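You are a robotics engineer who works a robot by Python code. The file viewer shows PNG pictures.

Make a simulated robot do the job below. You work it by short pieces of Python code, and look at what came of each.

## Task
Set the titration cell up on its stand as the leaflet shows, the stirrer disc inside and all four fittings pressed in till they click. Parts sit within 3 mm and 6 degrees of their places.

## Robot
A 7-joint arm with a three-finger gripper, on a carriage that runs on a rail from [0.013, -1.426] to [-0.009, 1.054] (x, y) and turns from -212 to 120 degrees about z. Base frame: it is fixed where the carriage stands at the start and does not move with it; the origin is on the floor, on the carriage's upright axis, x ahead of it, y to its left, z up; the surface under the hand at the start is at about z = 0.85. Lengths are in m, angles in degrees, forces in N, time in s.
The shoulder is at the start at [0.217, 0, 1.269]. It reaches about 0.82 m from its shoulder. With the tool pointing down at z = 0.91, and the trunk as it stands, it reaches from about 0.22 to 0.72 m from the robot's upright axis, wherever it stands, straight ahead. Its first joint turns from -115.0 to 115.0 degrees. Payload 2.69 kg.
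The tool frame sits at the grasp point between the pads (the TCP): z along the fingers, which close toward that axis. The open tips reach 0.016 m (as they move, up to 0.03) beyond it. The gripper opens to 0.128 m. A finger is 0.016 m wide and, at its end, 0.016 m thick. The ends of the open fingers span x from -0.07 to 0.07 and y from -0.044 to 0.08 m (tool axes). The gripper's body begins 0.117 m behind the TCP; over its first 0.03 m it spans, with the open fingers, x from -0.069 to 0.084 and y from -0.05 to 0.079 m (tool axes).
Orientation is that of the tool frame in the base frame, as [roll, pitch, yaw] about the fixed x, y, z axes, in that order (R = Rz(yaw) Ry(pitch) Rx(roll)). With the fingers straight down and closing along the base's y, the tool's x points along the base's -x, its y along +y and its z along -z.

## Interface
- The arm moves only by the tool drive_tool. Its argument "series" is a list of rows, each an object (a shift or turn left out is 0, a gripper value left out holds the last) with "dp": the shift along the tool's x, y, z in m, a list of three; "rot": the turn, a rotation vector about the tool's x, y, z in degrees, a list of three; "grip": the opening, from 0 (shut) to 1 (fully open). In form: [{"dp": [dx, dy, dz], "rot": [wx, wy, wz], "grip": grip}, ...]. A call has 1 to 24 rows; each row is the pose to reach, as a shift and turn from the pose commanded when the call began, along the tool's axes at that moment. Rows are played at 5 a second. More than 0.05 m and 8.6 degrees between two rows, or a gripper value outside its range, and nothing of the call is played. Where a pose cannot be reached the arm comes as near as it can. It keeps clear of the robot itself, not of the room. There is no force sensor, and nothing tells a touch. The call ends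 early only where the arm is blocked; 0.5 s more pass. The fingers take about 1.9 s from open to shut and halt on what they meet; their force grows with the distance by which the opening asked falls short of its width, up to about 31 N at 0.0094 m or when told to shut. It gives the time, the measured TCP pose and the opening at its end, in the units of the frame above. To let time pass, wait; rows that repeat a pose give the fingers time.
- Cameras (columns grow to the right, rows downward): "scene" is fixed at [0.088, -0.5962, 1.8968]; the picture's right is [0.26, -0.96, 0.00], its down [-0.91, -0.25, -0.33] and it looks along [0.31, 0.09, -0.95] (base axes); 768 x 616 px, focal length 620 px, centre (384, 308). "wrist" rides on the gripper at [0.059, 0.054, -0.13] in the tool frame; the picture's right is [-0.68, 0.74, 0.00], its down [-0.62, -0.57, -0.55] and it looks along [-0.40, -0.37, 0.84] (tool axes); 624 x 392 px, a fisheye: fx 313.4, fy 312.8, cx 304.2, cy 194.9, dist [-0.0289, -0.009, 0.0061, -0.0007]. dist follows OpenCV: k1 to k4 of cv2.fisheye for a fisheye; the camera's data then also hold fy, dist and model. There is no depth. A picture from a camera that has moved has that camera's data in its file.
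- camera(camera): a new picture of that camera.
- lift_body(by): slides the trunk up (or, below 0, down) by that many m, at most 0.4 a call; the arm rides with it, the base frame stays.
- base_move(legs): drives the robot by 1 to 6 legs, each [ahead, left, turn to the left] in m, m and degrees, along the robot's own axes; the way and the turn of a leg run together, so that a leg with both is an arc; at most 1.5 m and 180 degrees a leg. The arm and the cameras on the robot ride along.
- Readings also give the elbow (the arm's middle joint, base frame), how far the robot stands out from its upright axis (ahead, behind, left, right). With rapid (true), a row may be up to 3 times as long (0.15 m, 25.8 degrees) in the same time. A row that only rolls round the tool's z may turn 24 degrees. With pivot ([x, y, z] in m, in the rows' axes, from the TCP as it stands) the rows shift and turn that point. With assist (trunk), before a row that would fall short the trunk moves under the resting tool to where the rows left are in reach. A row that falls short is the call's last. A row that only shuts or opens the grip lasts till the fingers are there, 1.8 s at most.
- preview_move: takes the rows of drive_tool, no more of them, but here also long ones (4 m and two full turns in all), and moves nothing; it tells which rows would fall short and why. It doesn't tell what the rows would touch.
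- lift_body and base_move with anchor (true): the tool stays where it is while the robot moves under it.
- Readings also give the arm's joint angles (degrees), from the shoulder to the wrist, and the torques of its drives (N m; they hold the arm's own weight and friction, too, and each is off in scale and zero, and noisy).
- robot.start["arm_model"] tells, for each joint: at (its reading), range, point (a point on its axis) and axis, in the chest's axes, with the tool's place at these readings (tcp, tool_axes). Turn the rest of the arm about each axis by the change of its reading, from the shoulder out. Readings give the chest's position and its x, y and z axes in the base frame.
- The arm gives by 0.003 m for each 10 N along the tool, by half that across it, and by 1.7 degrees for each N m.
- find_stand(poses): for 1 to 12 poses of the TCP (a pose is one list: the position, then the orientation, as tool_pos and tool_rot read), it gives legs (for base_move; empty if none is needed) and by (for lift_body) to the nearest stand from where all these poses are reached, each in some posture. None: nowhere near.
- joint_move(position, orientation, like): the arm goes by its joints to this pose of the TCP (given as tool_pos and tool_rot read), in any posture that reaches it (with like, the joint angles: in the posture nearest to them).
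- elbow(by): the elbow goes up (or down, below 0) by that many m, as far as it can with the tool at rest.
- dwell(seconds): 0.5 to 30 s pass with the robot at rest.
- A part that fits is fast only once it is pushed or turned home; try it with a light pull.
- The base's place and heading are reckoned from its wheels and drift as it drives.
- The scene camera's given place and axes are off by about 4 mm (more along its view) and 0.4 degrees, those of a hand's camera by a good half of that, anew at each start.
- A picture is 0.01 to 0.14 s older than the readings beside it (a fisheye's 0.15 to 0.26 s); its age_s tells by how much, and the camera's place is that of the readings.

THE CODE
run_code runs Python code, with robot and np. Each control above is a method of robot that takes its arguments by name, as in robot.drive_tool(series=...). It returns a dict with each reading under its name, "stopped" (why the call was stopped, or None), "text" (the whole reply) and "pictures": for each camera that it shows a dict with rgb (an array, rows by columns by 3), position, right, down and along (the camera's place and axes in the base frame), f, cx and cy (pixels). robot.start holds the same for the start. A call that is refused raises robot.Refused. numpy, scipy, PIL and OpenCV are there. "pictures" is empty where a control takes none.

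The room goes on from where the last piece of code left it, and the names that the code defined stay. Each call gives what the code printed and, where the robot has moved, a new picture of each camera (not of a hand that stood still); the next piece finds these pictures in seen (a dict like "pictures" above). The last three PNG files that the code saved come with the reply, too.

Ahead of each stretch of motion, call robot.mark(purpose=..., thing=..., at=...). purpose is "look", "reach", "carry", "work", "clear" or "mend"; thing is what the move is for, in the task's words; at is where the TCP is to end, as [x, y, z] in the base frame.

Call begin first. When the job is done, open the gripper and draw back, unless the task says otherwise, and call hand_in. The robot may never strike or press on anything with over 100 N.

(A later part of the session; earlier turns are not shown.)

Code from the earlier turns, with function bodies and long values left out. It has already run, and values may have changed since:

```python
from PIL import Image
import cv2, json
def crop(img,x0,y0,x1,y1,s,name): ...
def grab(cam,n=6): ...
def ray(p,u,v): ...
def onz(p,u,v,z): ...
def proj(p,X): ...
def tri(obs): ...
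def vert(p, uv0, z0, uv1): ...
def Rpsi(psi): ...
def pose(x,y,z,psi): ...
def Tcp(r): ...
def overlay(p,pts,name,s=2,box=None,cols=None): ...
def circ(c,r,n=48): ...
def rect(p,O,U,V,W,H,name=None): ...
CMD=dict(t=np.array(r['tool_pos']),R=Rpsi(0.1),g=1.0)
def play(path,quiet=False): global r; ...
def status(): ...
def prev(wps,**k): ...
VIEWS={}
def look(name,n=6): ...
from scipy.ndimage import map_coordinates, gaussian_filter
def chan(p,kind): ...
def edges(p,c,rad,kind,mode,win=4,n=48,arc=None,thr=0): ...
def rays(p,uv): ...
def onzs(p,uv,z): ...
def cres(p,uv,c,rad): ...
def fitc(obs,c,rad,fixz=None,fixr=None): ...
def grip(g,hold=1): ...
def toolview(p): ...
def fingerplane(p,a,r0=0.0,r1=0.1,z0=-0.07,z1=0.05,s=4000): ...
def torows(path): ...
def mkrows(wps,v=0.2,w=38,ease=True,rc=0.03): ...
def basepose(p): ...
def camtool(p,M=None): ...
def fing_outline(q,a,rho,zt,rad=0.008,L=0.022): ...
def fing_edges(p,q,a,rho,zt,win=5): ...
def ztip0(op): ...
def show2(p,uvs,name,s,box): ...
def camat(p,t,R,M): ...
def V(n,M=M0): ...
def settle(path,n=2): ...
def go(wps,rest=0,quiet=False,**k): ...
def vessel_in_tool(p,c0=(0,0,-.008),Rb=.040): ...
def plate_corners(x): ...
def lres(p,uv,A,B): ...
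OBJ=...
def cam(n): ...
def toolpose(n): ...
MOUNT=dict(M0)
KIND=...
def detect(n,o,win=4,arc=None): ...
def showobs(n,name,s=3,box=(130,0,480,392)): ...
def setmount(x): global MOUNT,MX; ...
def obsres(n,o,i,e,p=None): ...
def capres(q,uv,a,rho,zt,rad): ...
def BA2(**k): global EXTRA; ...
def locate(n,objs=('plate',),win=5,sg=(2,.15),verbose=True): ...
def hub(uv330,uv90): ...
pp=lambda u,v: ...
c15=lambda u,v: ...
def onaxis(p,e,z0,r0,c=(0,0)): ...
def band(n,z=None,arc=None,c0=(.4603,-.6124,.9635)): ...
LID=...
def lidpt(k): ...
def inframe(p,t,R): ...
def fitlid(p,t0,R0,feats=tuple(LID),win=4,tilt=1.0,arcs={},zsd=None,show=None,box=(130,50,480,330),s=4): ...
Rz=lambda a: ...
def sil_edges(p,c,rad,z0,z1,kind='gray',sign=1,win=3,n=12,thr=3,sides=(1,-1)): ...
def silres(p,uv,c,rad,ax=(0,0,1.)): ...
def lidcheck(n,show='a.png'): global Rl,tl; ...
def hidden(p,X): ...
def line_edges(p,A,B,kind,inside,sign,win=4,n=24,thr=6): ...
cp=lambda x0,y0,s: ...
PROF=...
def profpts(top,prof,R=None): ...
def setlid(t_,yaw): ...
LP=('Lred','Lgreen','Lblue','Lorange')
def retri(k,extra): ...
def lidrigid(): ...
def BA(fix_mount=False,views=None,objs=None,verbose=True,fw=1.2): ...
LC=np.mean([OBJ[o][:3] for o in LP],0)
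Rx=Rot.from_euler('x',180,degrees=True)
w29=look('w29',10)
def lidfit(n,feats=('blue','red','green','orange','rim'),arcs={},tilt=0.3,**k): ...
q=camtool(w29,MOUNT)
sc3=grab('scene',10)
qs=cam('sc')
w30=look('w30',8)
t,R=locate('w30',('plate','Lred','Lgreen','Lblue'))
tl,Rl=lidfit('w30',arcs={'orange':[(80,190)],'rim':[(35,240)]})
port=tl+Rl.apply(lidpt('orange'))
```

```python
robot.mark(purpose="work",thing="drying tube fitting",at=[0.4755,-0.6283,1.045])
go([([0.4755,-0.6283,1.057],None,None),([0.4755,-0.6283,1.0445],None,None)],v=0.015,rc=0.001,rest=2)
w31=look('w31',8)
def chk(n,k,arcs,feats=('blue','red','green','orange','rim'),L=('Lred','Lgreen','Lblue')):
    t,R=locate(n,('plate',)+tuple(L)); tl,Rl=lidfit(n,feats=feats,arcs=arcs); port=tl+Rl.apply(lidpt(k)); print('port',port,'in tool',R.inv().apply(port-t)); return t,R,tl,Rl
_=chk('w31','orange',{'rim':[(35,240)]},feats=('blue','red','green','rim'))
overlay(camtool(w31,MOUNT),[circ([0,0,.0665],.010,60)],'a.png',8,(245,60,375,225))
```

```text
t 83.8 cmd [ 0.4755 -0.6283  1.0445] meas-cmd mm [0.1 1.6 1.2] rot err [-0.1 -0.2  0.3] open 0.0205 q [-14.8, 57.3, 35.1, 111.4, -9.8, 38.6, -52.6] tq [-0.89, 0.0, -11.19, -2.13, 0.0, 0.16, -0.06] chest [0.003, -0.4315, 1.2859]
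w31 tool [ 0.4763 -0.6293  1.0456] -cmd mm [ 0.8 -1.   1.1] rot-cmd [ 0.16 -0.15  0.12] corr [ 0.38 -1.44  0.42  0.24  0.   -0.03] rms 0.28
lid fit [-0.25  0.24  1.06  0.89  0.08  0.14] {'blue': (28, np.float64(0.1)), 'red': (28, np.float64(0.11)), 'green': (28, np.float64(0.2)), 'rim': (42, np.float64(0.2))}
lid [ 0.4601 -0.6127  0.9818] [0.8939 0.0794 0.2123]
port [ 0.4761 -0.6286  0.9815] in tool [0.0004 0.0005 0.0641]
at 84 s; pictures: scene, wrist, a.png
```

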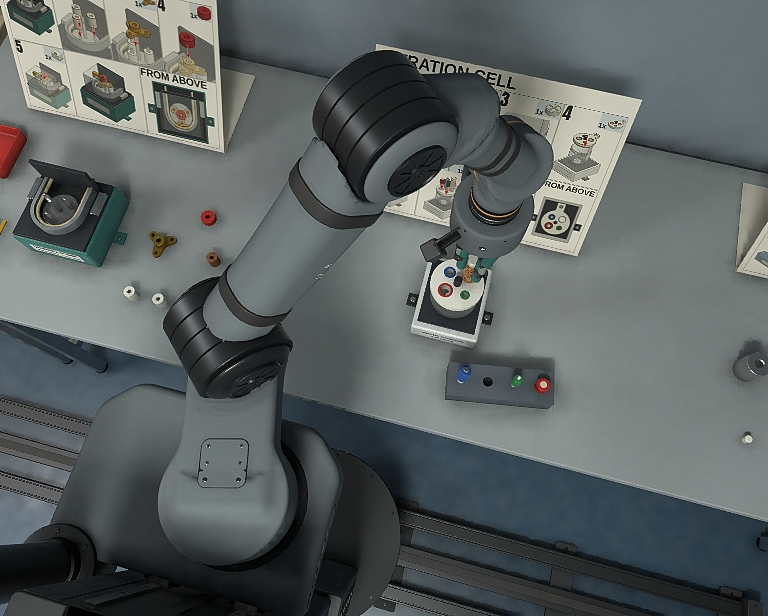

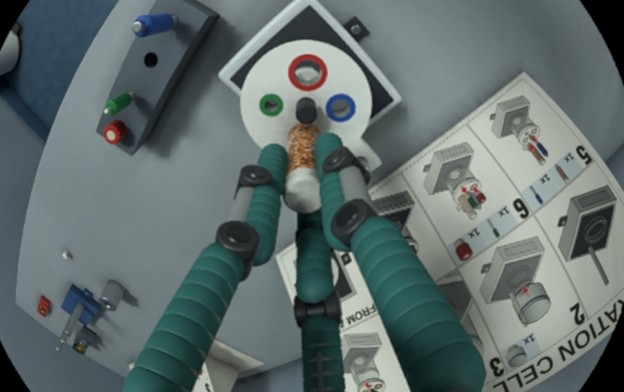

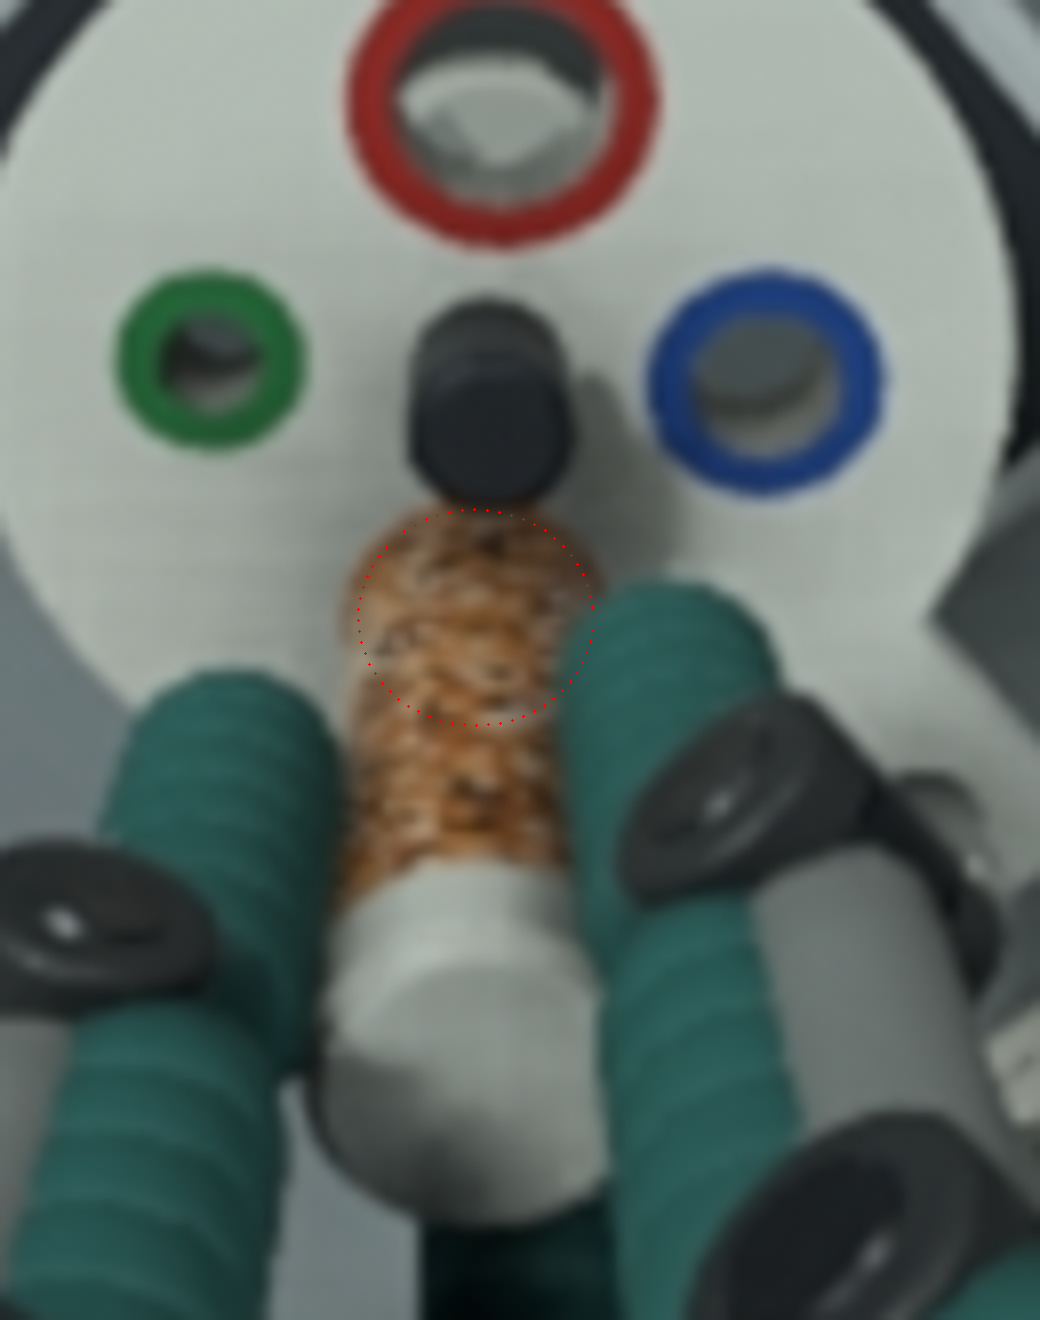

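```python
go([([0.4755,-0.6280,1.0400],None,None)],v=0.012,rest=2)
w32=look('w32',8)
_=chk('w32','orange',{'rim':[(35,240)]},feats=('blue','red','green','rim'))
overlay(camtool(w32,MOUNT),[circ([0,0,.0665],.010,60)],'a.png',8,(245,60,375,225))
```

```text
t 85.1 cmd [ 0.4755 -0.628   1.04  ] meas-cmd mm [0.  1.3 5.6] rot err [-0.1 -0.3  0.3] open 0.0205 q [-14.7, 57.2, 35.2, 111.3, -9.8, 38.6, -52.6] tq [-0.71, -0.75, -7.29, -0.31, -0.03, 0.3, -0.06] chest [0.0022, -0.4307, 1.2864]
w32 tool [ 0.4763 -0.6293  1.0456] -cmd mm [ 0.8 -1.3  5.6] rot-cmd [ 0.15 -0.18  0.13] corr [ 0.42 -1.51  1.96  0.22  0.02 -0.02] rms 0.29
lid fit [-0.25  0.24  1.01  1.2   0.57  0.11] {'blue': (28, np.float64(0.1)), 'red': (28, np.float64(0.1)), 'green': (28, np.float64(0.21)), 'rim': (42, np.float64(0.15))}
lid [ 0.4601 -0.6127  0.9817] [1.199  0.5652 0.1818]
port [ 0.4761 -0.6286  0.9813] in tool [0.0004 0.0005 0.0644]
at 85 s; pictures: scene, wrist, a.png
```

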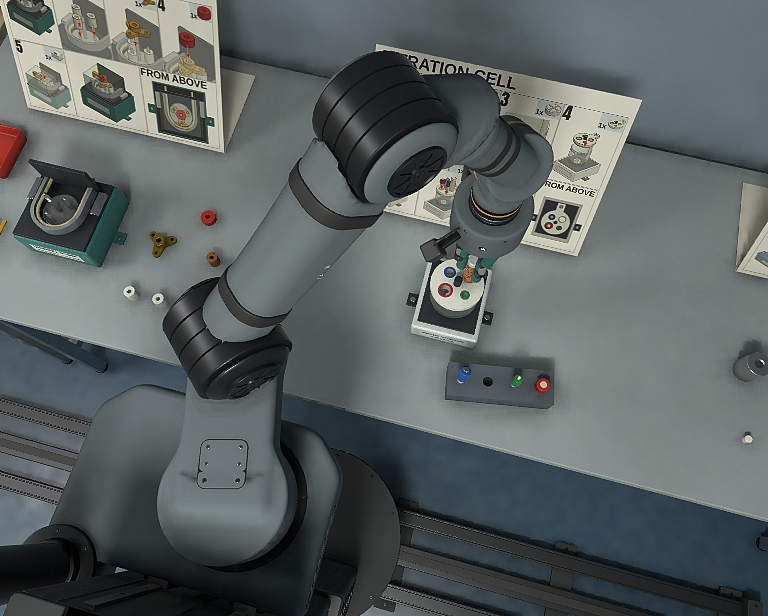

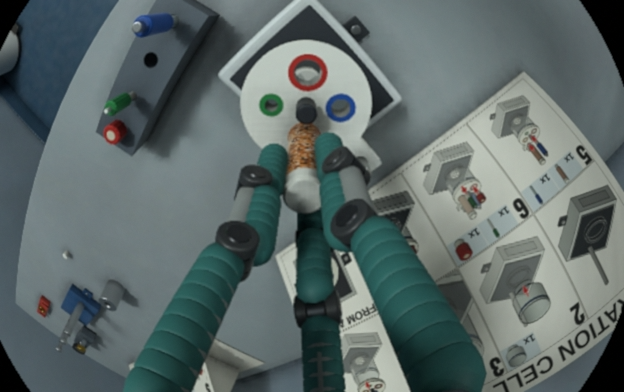

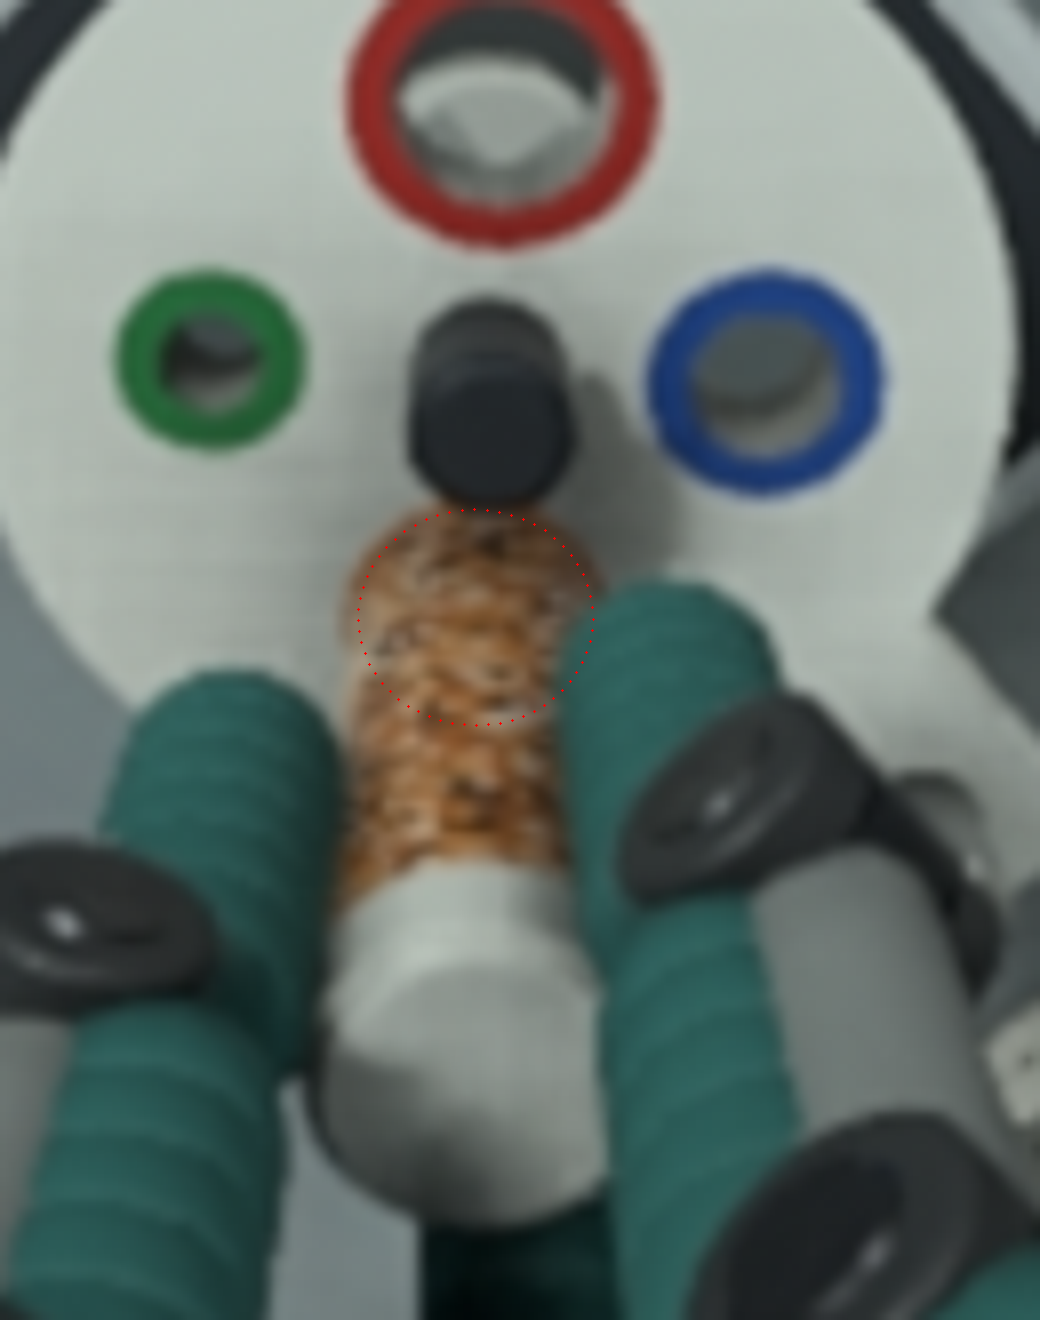

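```python
go([([0.4755,-0.6285,1.0486],None,None)],v=0.015,rest=2)
w33=look('w33',8)
_=chk('w33','orange',{'rim':[(35,240)]},feats=('blue','red','green','rim'),L=())
a=np.hstack([w32['rgb'][20:200,225:400],w33['rgb'][20:200,225:400]]); crop(a,0,0,350,180,4.4,'a.png')
```

```text
t 86.6 cmd [ 0.4755 -0.6285  1.0486] meas-cmd mm [ 0.6  1.7 -1.9] rot err [-0.2 -0.2  0.3] open 0.0205 q [-14.9, 57.3, 34.6, 111.7, -10.0, 38.7, -52.4] tq [-0.49, -0.27, -13.0, -3.51, 0.02, 0.32, -0.04] chest [0.0039, -0.4311, 1.2852]
w33 tool [ 0.4762 -0.6279  1.0478] -cmd mm [ 0.7  0.6 -0.8] rot-cmd [-0.15 -0.15  0.19] corr [ 0.14 -0.3   0.29 -0.01 -0.    0.04] rms 0.14
lid fit [-0.4   1.22  2.99  0.1   0.04  0.17] {'blue': (28, np.float64(0.1)), 'red': (28, np.float64(0.1)), 'green': (28, np.float64(0.21)), 'rim': (42, np.float64(0.2))}
lid [ 0.46   -0.6117  0.9837] [0.0993 0.039  0.2414]
port [ 0.4759 -0.6276  0.9837] in tool [0.0004 0.0005 0.0641]
at 87 s; pictures: scene, wrist, a.png
```

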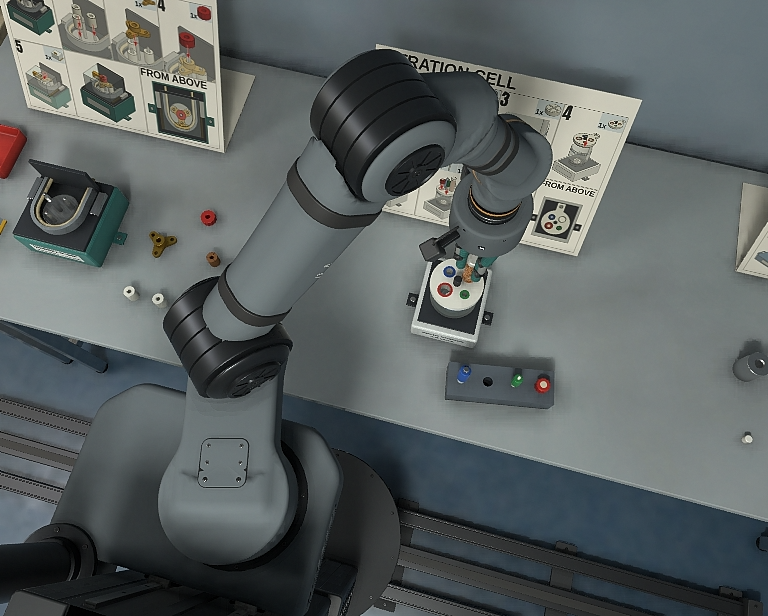

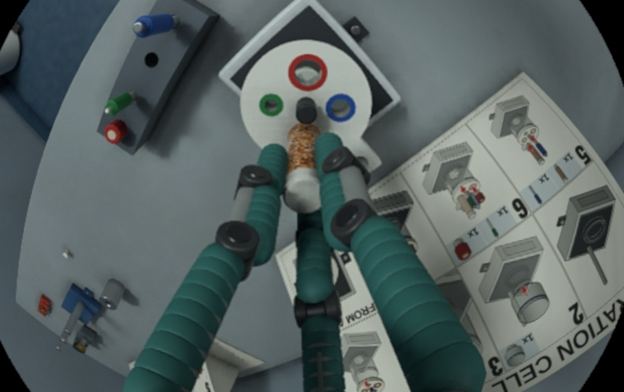

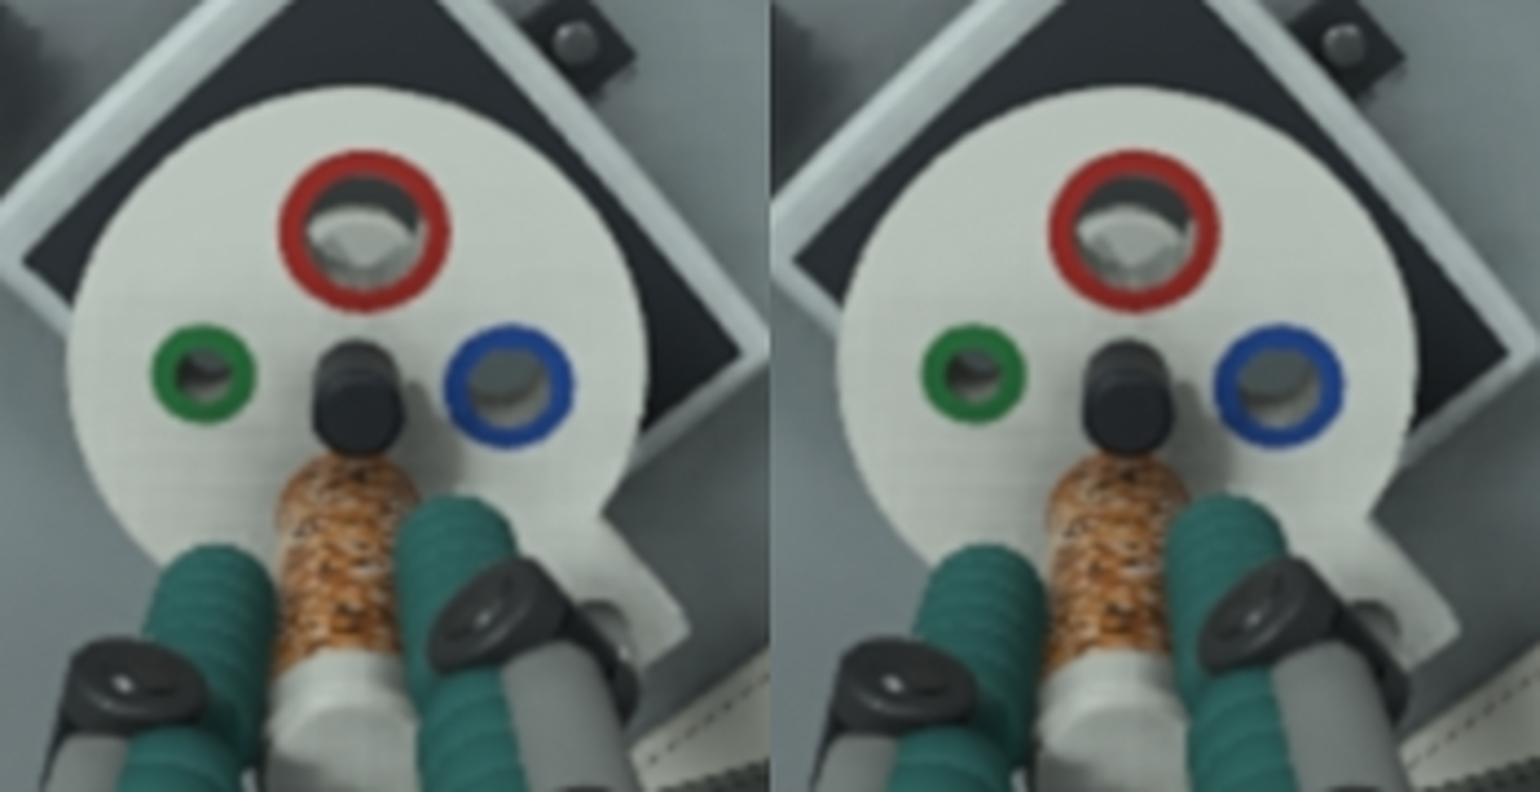

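```python
go([([0.4755,-0.6292,1.0455],None,None)],v=0.015)
robot.mark(purpose="clear",thing="drying tube fitting",at=[0.4755,-0.6292,1.098])
grip(0.23)
w34=look('w34',6)
_=chk('w34','orange',{'rim':[(35,240)]},feats=('blue','red','green','rim'),L=())
go([([0.4755,-0.6292,1.098],None,None)],v=0.1,quiet=True)
robot.mark(purpose="reach",thing="blue electrode fitting",at=[0.3306,-0.6583,0.963])
go([([0.44,-0.637,1.102],None,None),([0.345,-0.656,1.06],None,None),([0.3319,-0.6583,1.015],None,None),([0.3319,-0.6583,0.9635],None,None,0.06)],v=0.14,rc=0.012,rest=2)
w35=look('w35',8)
t,R=locate('w35',('plate','Lred','Lgreen'))
PROF['blue']=[(0,.0042),(.008,.0042),(.008,.0083),(.053,.0083),(.053,.0055),(.071,.0055)]
print(R.inv().apply(OBJ['Tblue']-t))
overlay(cam('w35'),[profpts(OBJ['Tblue'],PROF['blue'])],'a.png',9,(250,110,360,220),cols=[(255,255,0)])
```

```text
t 87.4 cmd [ 0.4755 -0.6292  1.0455] meas-cmd mm [ 0.8  0.7 -0.1] rot err [-0.1 -0.3  0.3] open 0.0205 q [-14.6, 57.3, 35.0, 111.5, -9.6, 38.5, -52.9] tq [-0.17, 0.67, -10.9, -2.65, -0.29, -0.01, 0.0] chest [0.0038, -0.4307, 1.2853]
t 88.0 cmd [ 0.4755 -0.6292  1.0455] meas-cmd mm [-0.3  0.8 -1. ] rot err [-0.3  0.2  0.2] open 0.0295 q [-14.6, 57.1, 35.2, 111.4, -10.4, 38.8, -52.2] tq [-1.32, -0.55, -12.61, -3.91, -0.08, 0.16, 0.02] chest [0.0036, -0.4311, 1.2852]
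w34 tool [ 0.4749 -0.629   1.0451] -cmd mm [-0.6  0.2 -0.4] rot-cmd [-0.16  0.1   0.2 ] corr [-0.21  0.05  0.46  0.   -0.    0.07] rms 0.17
lid fit [-0.45  0.44  1.48  0.07  0.02  0.28] {'blue': (28, np.float64(0.11)), 'red': (28, np.float64(0.1)), 'green': (28, np.float64(0.21)), 'rim': (42, np.float64(0.15))}
lid [ 0.4599 -0.6125  0.9822] [0.0735 0.0203 0.3515]
port [ 0.4759 -0.6283  0.9822] in tool [-0.0012  0.0009  0.0629]
t 92.6 cmd [ 0.3319 -0.6583  0.9635] meas-cmd mm [ 0.7  0.3 -1.5] rot err [-0.3  0.2  0.2] open 0.0295 q [-14.5, 80.7, 44.4, 128.2, -3.8, 8.4, -66.7] tq [-0.67, -0.71, -12.1, -1.22, -0.12, 0.06, 0.03] chest [0.0045, -0.4297, 1.2891]
w35 tool [ 0.332  -0.6574  0.9633] -cmd mm [ 0.1  0.9 -0.2] rot-cmd [-0.19  0.45  0.29] corr [-0.03  0.87  0.39 -0.05  0.31  0.15] rms 0.42
[ 0.0014 -0.0009 -0.0008]
at 93 s; pictures: scene, wrist, a.png
```

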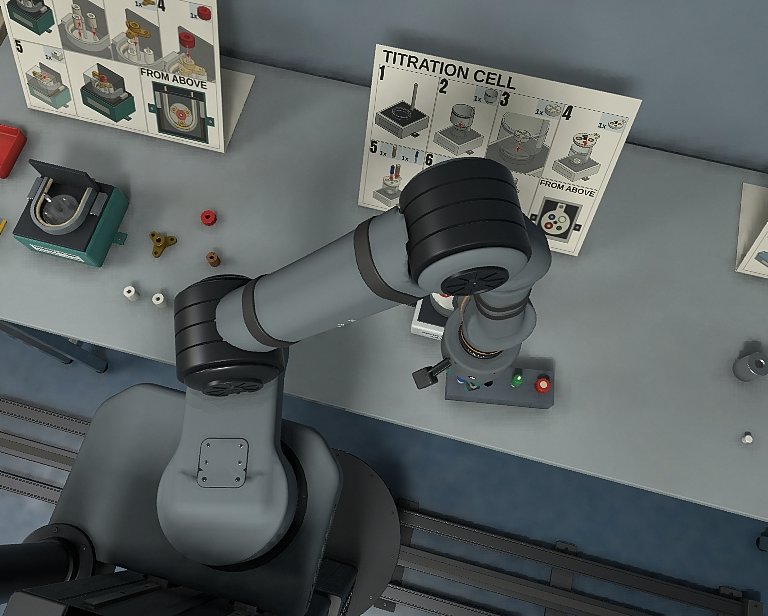

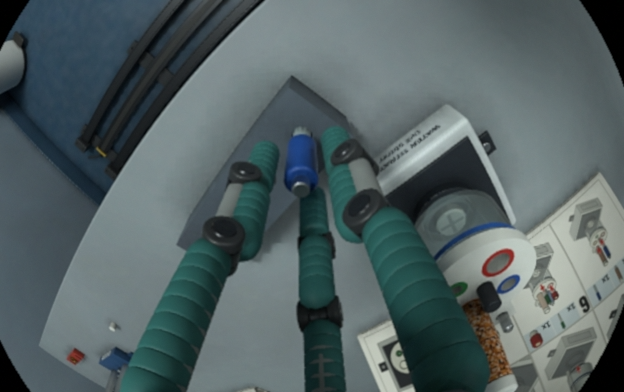

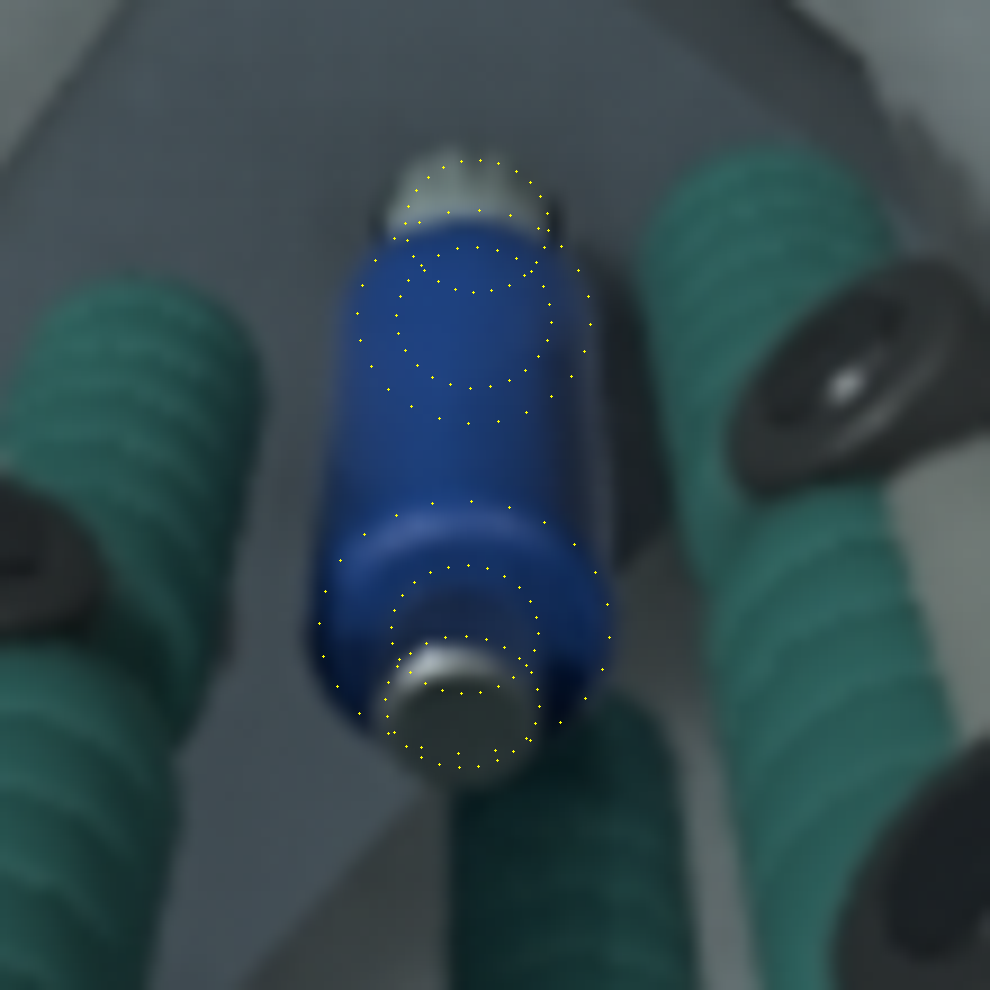

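```python
play([(CMD['t']+[-.0013,-.0014,0],CMD['R'],CMD['g'])],quiet=True)
grip(0.04)
w36=look('w36',8)
t,R=locate('w36',('plate','Lred','Lgreen'))
top=np.array([0,0,-(OBJ['Tblue'][2]-t[2])]); print(top)
overlay(camtool(w36,MOUNT),[profpts(top,PROF['blue'],Rx)],'a.png',9,(250,110,360,220),cols=[(255,255,0)])
```

```text
t 94.2 cmd [ 0.3306 -0.6597  0.9635] meas-cmd mm [ 1.7  0.3 -0.7] rot err [-0.3  0.2  0.2] open 0.0172 q [-14.2, 80.7, 44.3, 128.2, -3.9, 8.5, -67.0] tq [-0.59, -0.17, -12.0, -1.22, -0.04, 0.05, -0.04] chest [0.0044, -0.4293, 1.2891]
w36 tool [ 0.3314 -0.6597  0.9635] -cmd mm [ 0.8 -0.   0. ] rot-cmd [-0.26  0.35  0.25] corr [-0.15  0.17  0.46 -0.09  0.21  0.1 ] rms 0.36
[ 0.      0.     -0.0006]
at 94 s; pictures: scene, wrist, a.png
```

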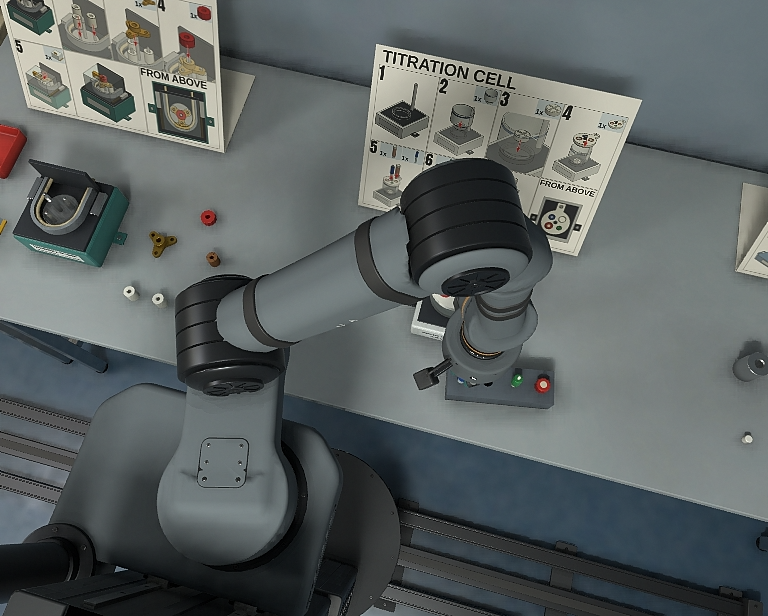

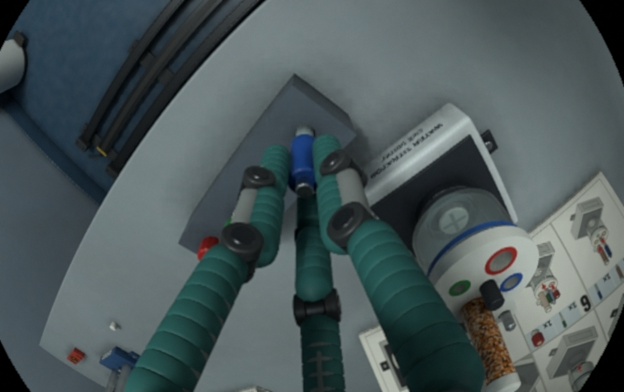

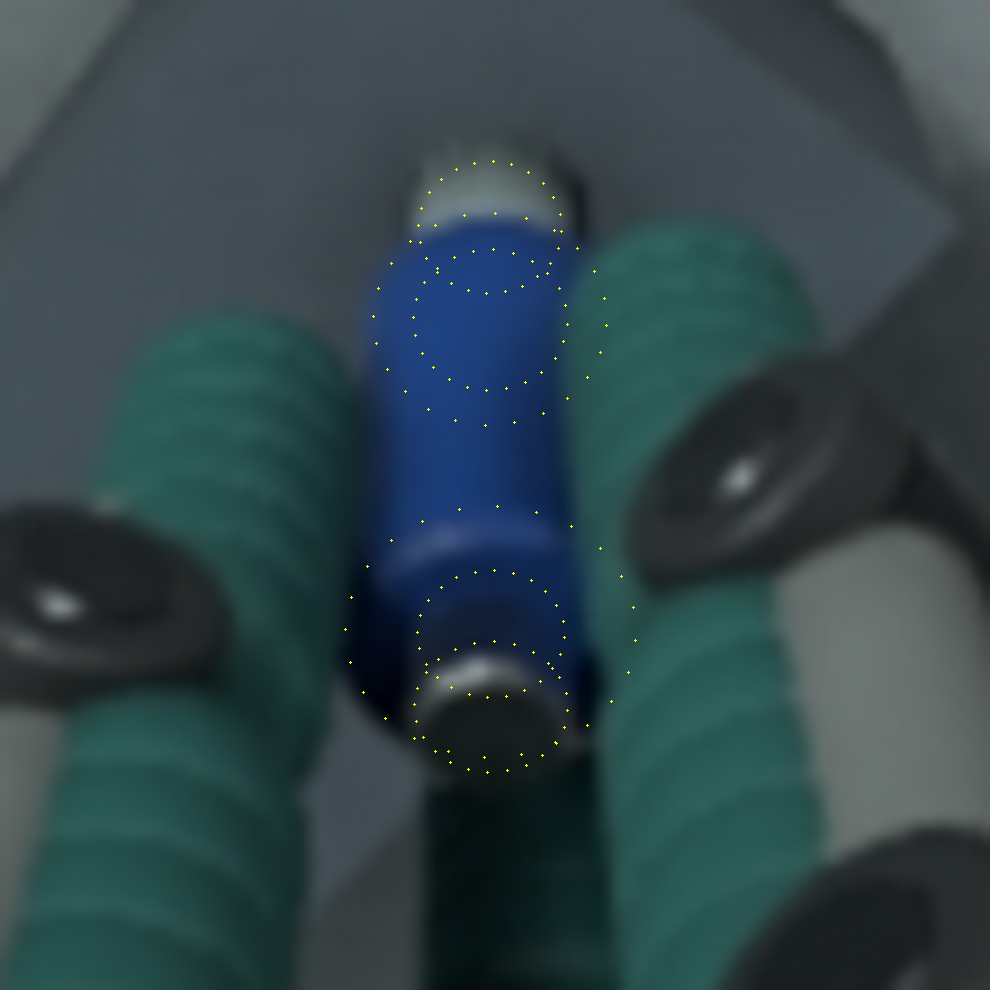

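```python
robot.mark(purpose="carry",thing="blue electrode fitting",at=[0.476,-0.5967,1.034])
wp=[([0.3306,-0.6597,1.022],None,None,0.05),([0.338,-0.654,1.10],None,None),([0.41,-0.61,1.135],None,None),([0.4760,-0.5970,1.13],None,None),([0.4760,-0.5970,1.106],None,None,0.05)]
prev(wp,v=0.14,rc=0.012)
go(wp,v=0.14,rc=0.012,rest=2)
w37=look('w37',10)
t,R,tl,Rl=chk('w37','blue',{'rim':[(70,250)],'blue':[(20,250)]},feats=('blue','red','green','rim'),L=('Lred','Lgreen'))
overlay(camtool(w37,MOUNT),[circ([0,0,.052],.0086,40),circ([0,0,.110],.0055,30),circ(R.inv().apply(tl+Rl.apply(lidpt('blue'))-t),.006,30)],'a.png',14,(265,85,345,165))
sc4=grab('scene',10); qs=cam('sc'); qs['rgb']=sc4['rgb']
overlay(qs,[t+R.apply(circ([0,0,.052],.0086,30)),t+R.apply(circ([0,0,.110],.0055,20)),circ(tl+Rl.apply(lidpt('blue')),.0097,30)],'b.png',18,(430,235,485,300))
```

```text
every row is in reach
t 98.5 cmd [ 0.476 -0.597  1.106] meas-cmd mm [-0.4  2.1  0.3] rot err [0.1 0.2 0.2] open 0.0172 q [-17.2, 56.3, 25.3, 111.9, -13.2, 49.9, -52.1] tq [-0.52, 0.42, -11.6, -3.67, -0.05, 0.11, -0.06] chest [0.0044, -0.4293, 1.2891]
w37 tool [ 0.4776 -0.5973  1.1071] -cmd mm [ 1.6 -0.3  1.1] rot-cmd [0.02 0.11 0.12] corr [ 1.98 -1.27  1.66 -0.01  0.   -0.02] rms 0.25
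lid fit [-0.31  0.86  2.7   0.08 -0.02  0.2 ] {'blue': (18, np.float64(0.12)), 'red': (28, np.float64(0.1)), 'green': (28, np.float64(0.18)), 'rim': (37, np.float64(0.48))}
lid [ 0.46   -0.6121  0.9834] [ 0.0773 -0.0204  0.2687]
port [ 0.4759 -0.5961  0.9835] in tool [0.0015 0.0011 0.1237]
at 99 s; pictures: scene, wrist, a.png, b.png
```

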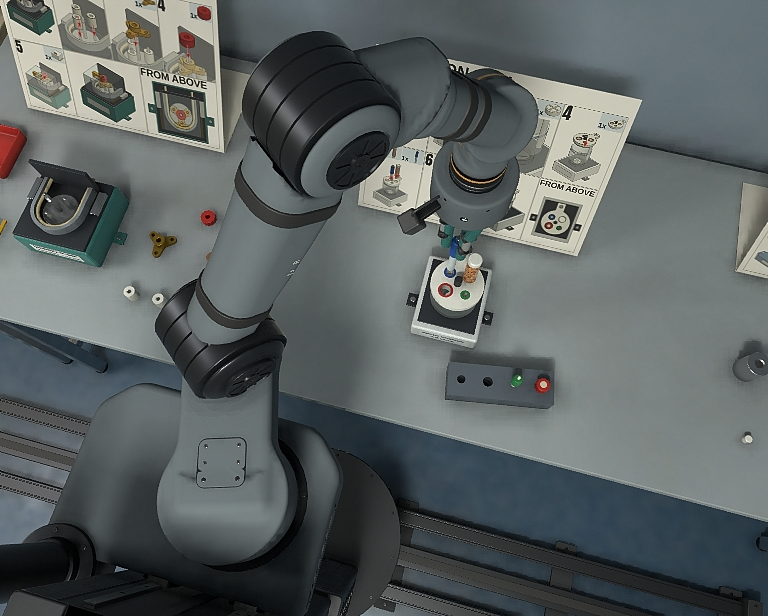

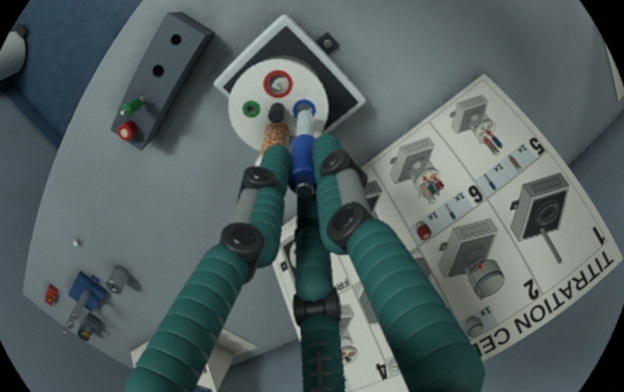

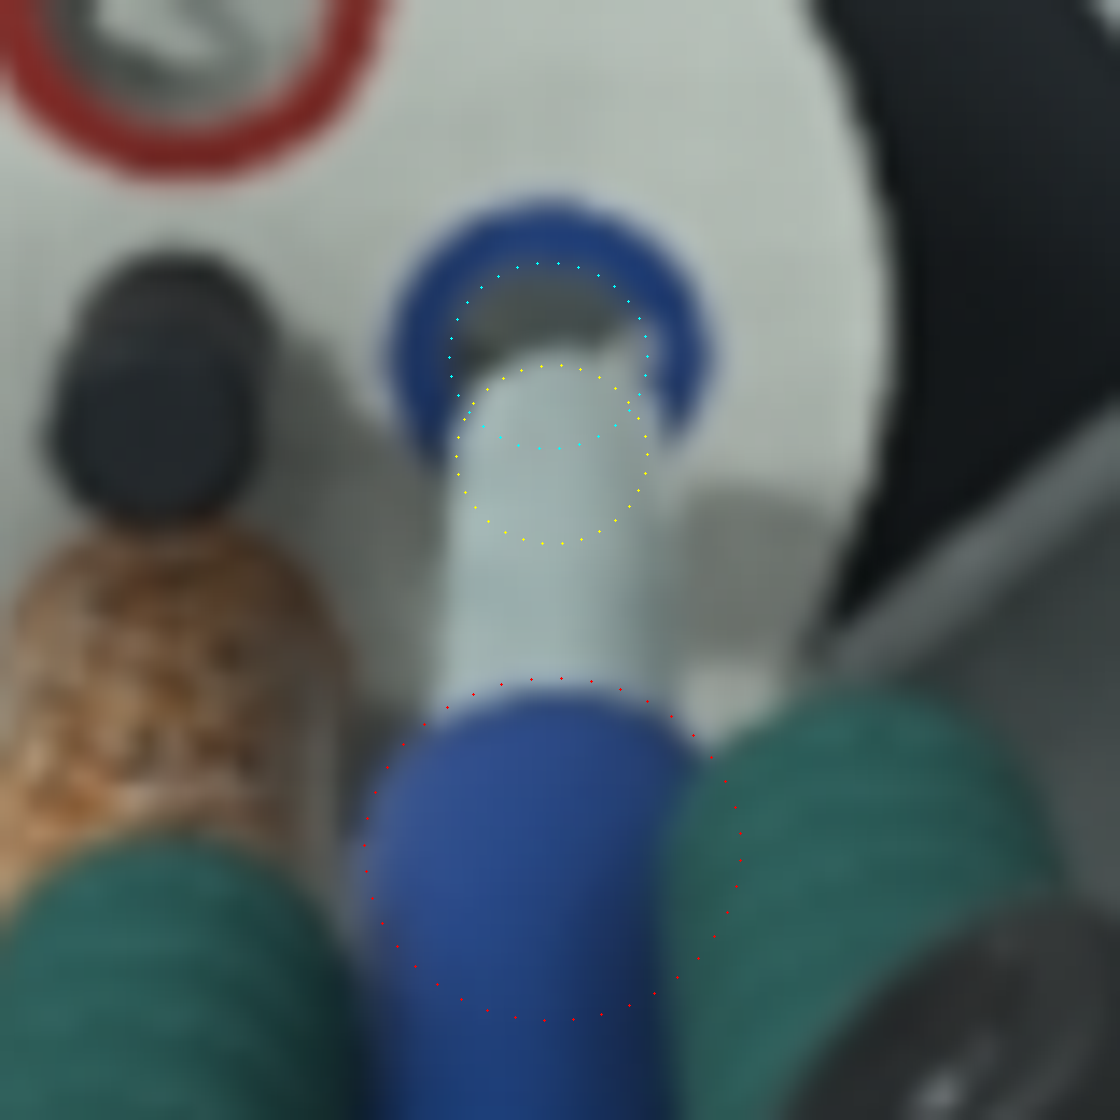

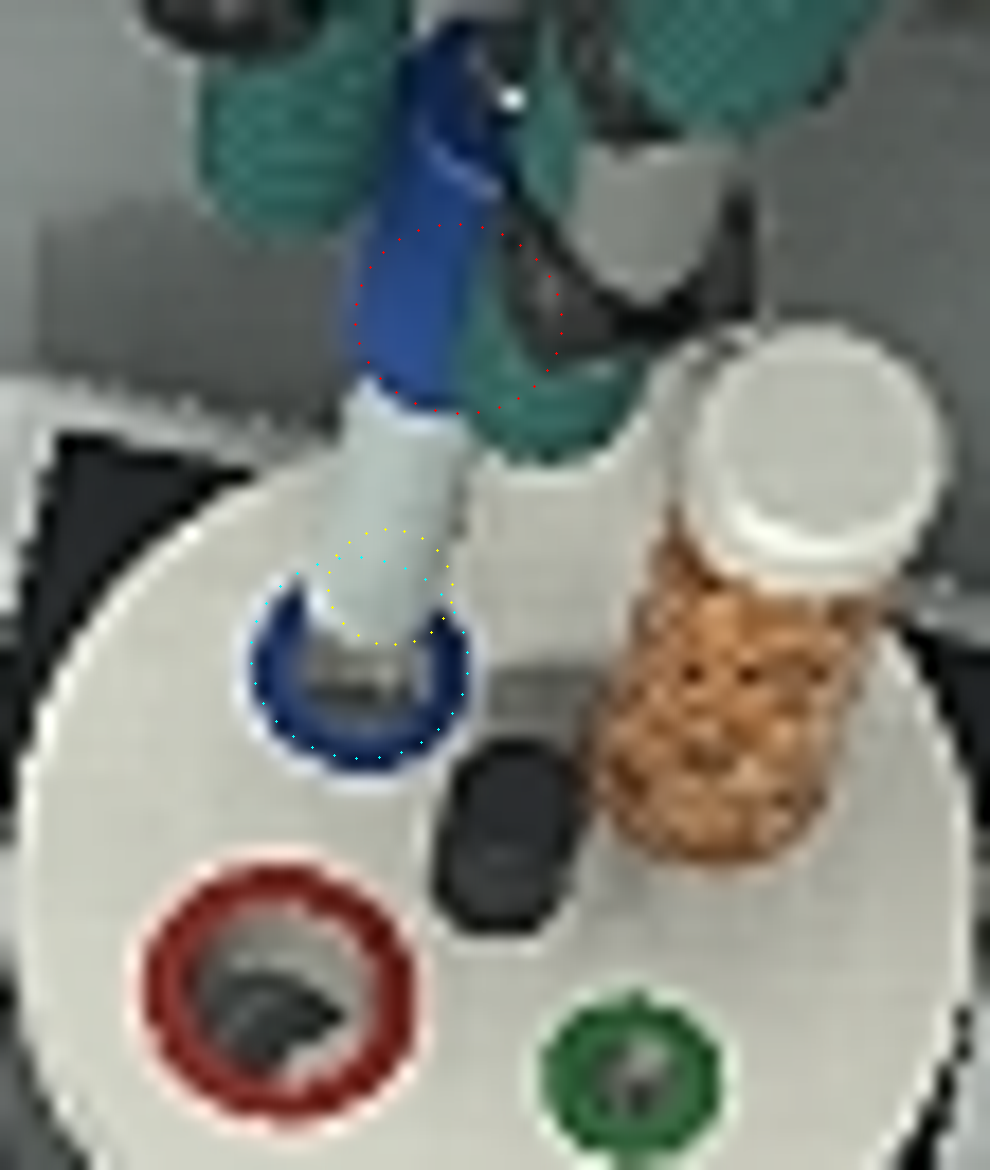

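```python
def lateral(p,c,z0,z1,half=0.012,kinds=('R','G','B')):
    """mean colour profile across an upright line through c, seen by camera p; returns offsets (mm), rgb and the direction"""
    d=np.array([c[0]-p['position'][0],c[1]-p['position'][1],0]); d/=np.linalg.norm(d); s=np.array([-d[1],d[0],0])
    us=np.arange(-half,half+1e-9,.0001); im=p['rgb'].astype(float); out=[]
    for z in np.linspace(z0,z1,25):
        uv=proj(p,np.array([c[0],c[1],z])+us[:,None]*s)
        out.append(np.stack([map_coordinates(im[...,k],[uv[:,1],uv[:,0]],order=1) for k in range(3)],1))
    return us*1e3,np.mean(out,0),s
def plotprof(curves,name):
    W,H=1200,600; im=np.full((H,W,3),255,np.uint8)
    for x in range(-12,13): cv2.line(im,(int(W/2+x*48),0),(int(W/2+x*48),H),(0,0,0) if x==0 else (170,170,170) if x%5==0 else (225,225,225),1)
    for j,(u,v,col) in enumerate(curves):
        v=(v-v.min())/(np.ptp(v)+1e-9); cv2.polylines(im,[np.c_[W/2+u*48,H-20-v*(H-40)].astype(np.int32)],False,col,2)
    Image.fromarray(im).save(name)
port=tl+Rl.apply(lidpt('blue'))
# port as the scene camera sees it
qs=cam('sc'); qs['rgb']=sc4['rgb']
ps={}
for k,arc in(('blue',[(70,290)]),('red',None),('green',None)):
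    c0=tl+Rl.apply(lidpt(k)); e=edges(qs,c0,LID[k][2],KIND[k][0],-1,win=2,thr=3,n=36,arc=arc); ps[k]=fitc([(qs,e)],c0,LID[k][2],fixz=c0[2])[0]; print(k,(ps[k]-c0)*1e3)
u,v,s=lateral(qs,port,port[2]+.016,port[2]+.045); print(s)
u2,v2,_=lateral(qs,port,port[2]+.004,port[2]+.010)
u3,v3,s3=lateral(cam('w37'),port,port[2]+.022,port[2]+.045); print(s3)
plotprof([(u,v[:,1]-v[:,0],(255,0,0)),(u2,v2[:,0],(0,0,255)),(u3,v3[:,1]-v3[:,0],(0,160,0))],'a.png')
```

```text
blue [-1.1688 -0.4129  0.    ]
red [-1.1088 -0.4754  0.    ]
green [-1.1321 -0.6197  0.    ]
[-0.004  1.     0.   ]
[0.6758 0.7371 0.    ]
at 99 s; pictures: a.png
```

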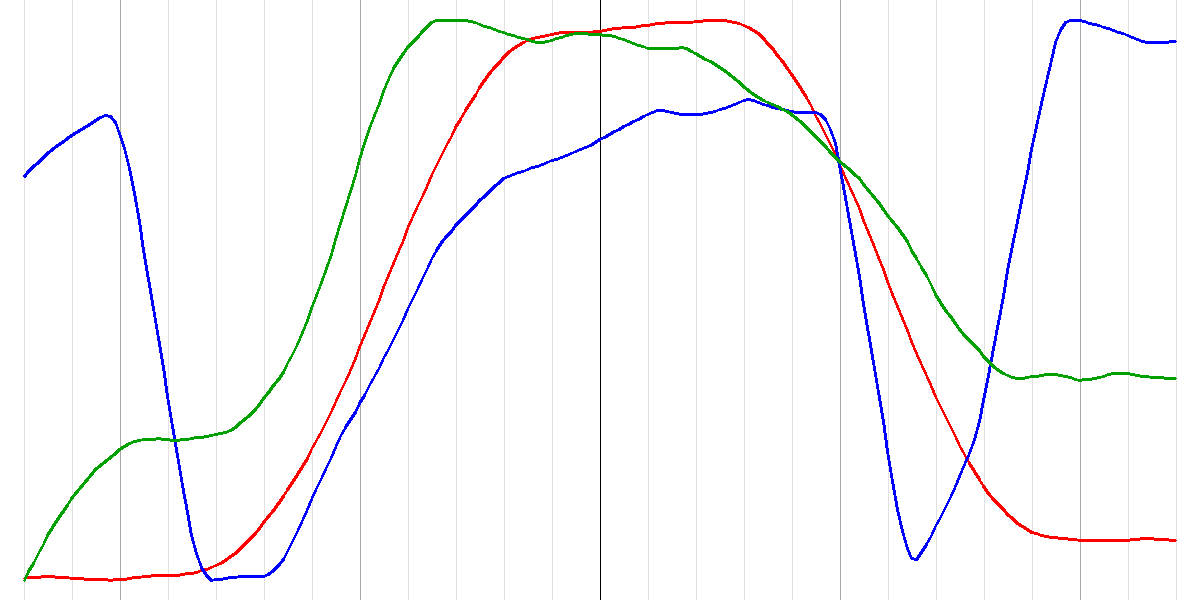

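```python
def scene_on_lid(img,tl,Rl,ks=(('blue',[(70,290)]),('red',None),('green',None))):
    q=cam('sc'); q['rgb']=img; d=[]
    for k,arc in ks:
        c0=tl+Rl.apply(lidpt(k)); e=edges(q,c0,LID[k][2],KIND[k][0],-1,win=2,thr=3,n=36,arc=arc); d.append(fitc([(q,e)],c0,LID[k][2],fixz=c0[2])[0]-c0)
    q['position']=q['position']-np.mean(d,0); return q
qs=scene_on_lid(sc4['rgb'],tl,Rl)
def fingerpts(q,t,R,rho,zt):
    qq=inframe(q,t,R); return np.vstack([fing_outline(qq,a,rho,zt,.0077)[0] for a in(90,210,330)])
def axispts(t,R,off,sl,items):
    return [t+R.apply(circ([off[0]+sl[0]*(z-.015),off[1]+sl[1]*(z-.015),z],r_,30)) for z,r_ in items]
items=[(.0065,.0086),(.0515,.0086),(.101,.0054)]
show2(qs,[fingerpts(qs,t,R,.0163,.031)]+[proj(qs,P) for P in axispts(t,R,(0,0),(.028,.028),items)],'b.png',20,(430,228,480,283))
show2(w37,[fingerpts(cam('w37'),t,R,.0163,.031)]+[proj(cam('w37'),P) for P in axispts(t,R,(0,0),(.028,.028),items)],'a.png',10,(255,95,355,205))
for z0,z1 in((.024,.034),(.034,.046),(.046,.058)):
    u,v,s=lateral(qs,port,port[2]+z0,port[2]+z1); g=v[:,1]-v[:,0]; m=g>(np.percentile(g,85)+np.percentile(g,10))/2; print('scene',z0,z1,u[m].min(),u[m].max())
```

```text
scene 0.024 0.034 -4.300000000000047 6.499999999999888
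scene 0.034 0.046 -3.80000000000005 6.799999999999886
scene 0.046 0.058 -12.0 5.399999999999895
at 99 s; pictures: b.png, a.png
```

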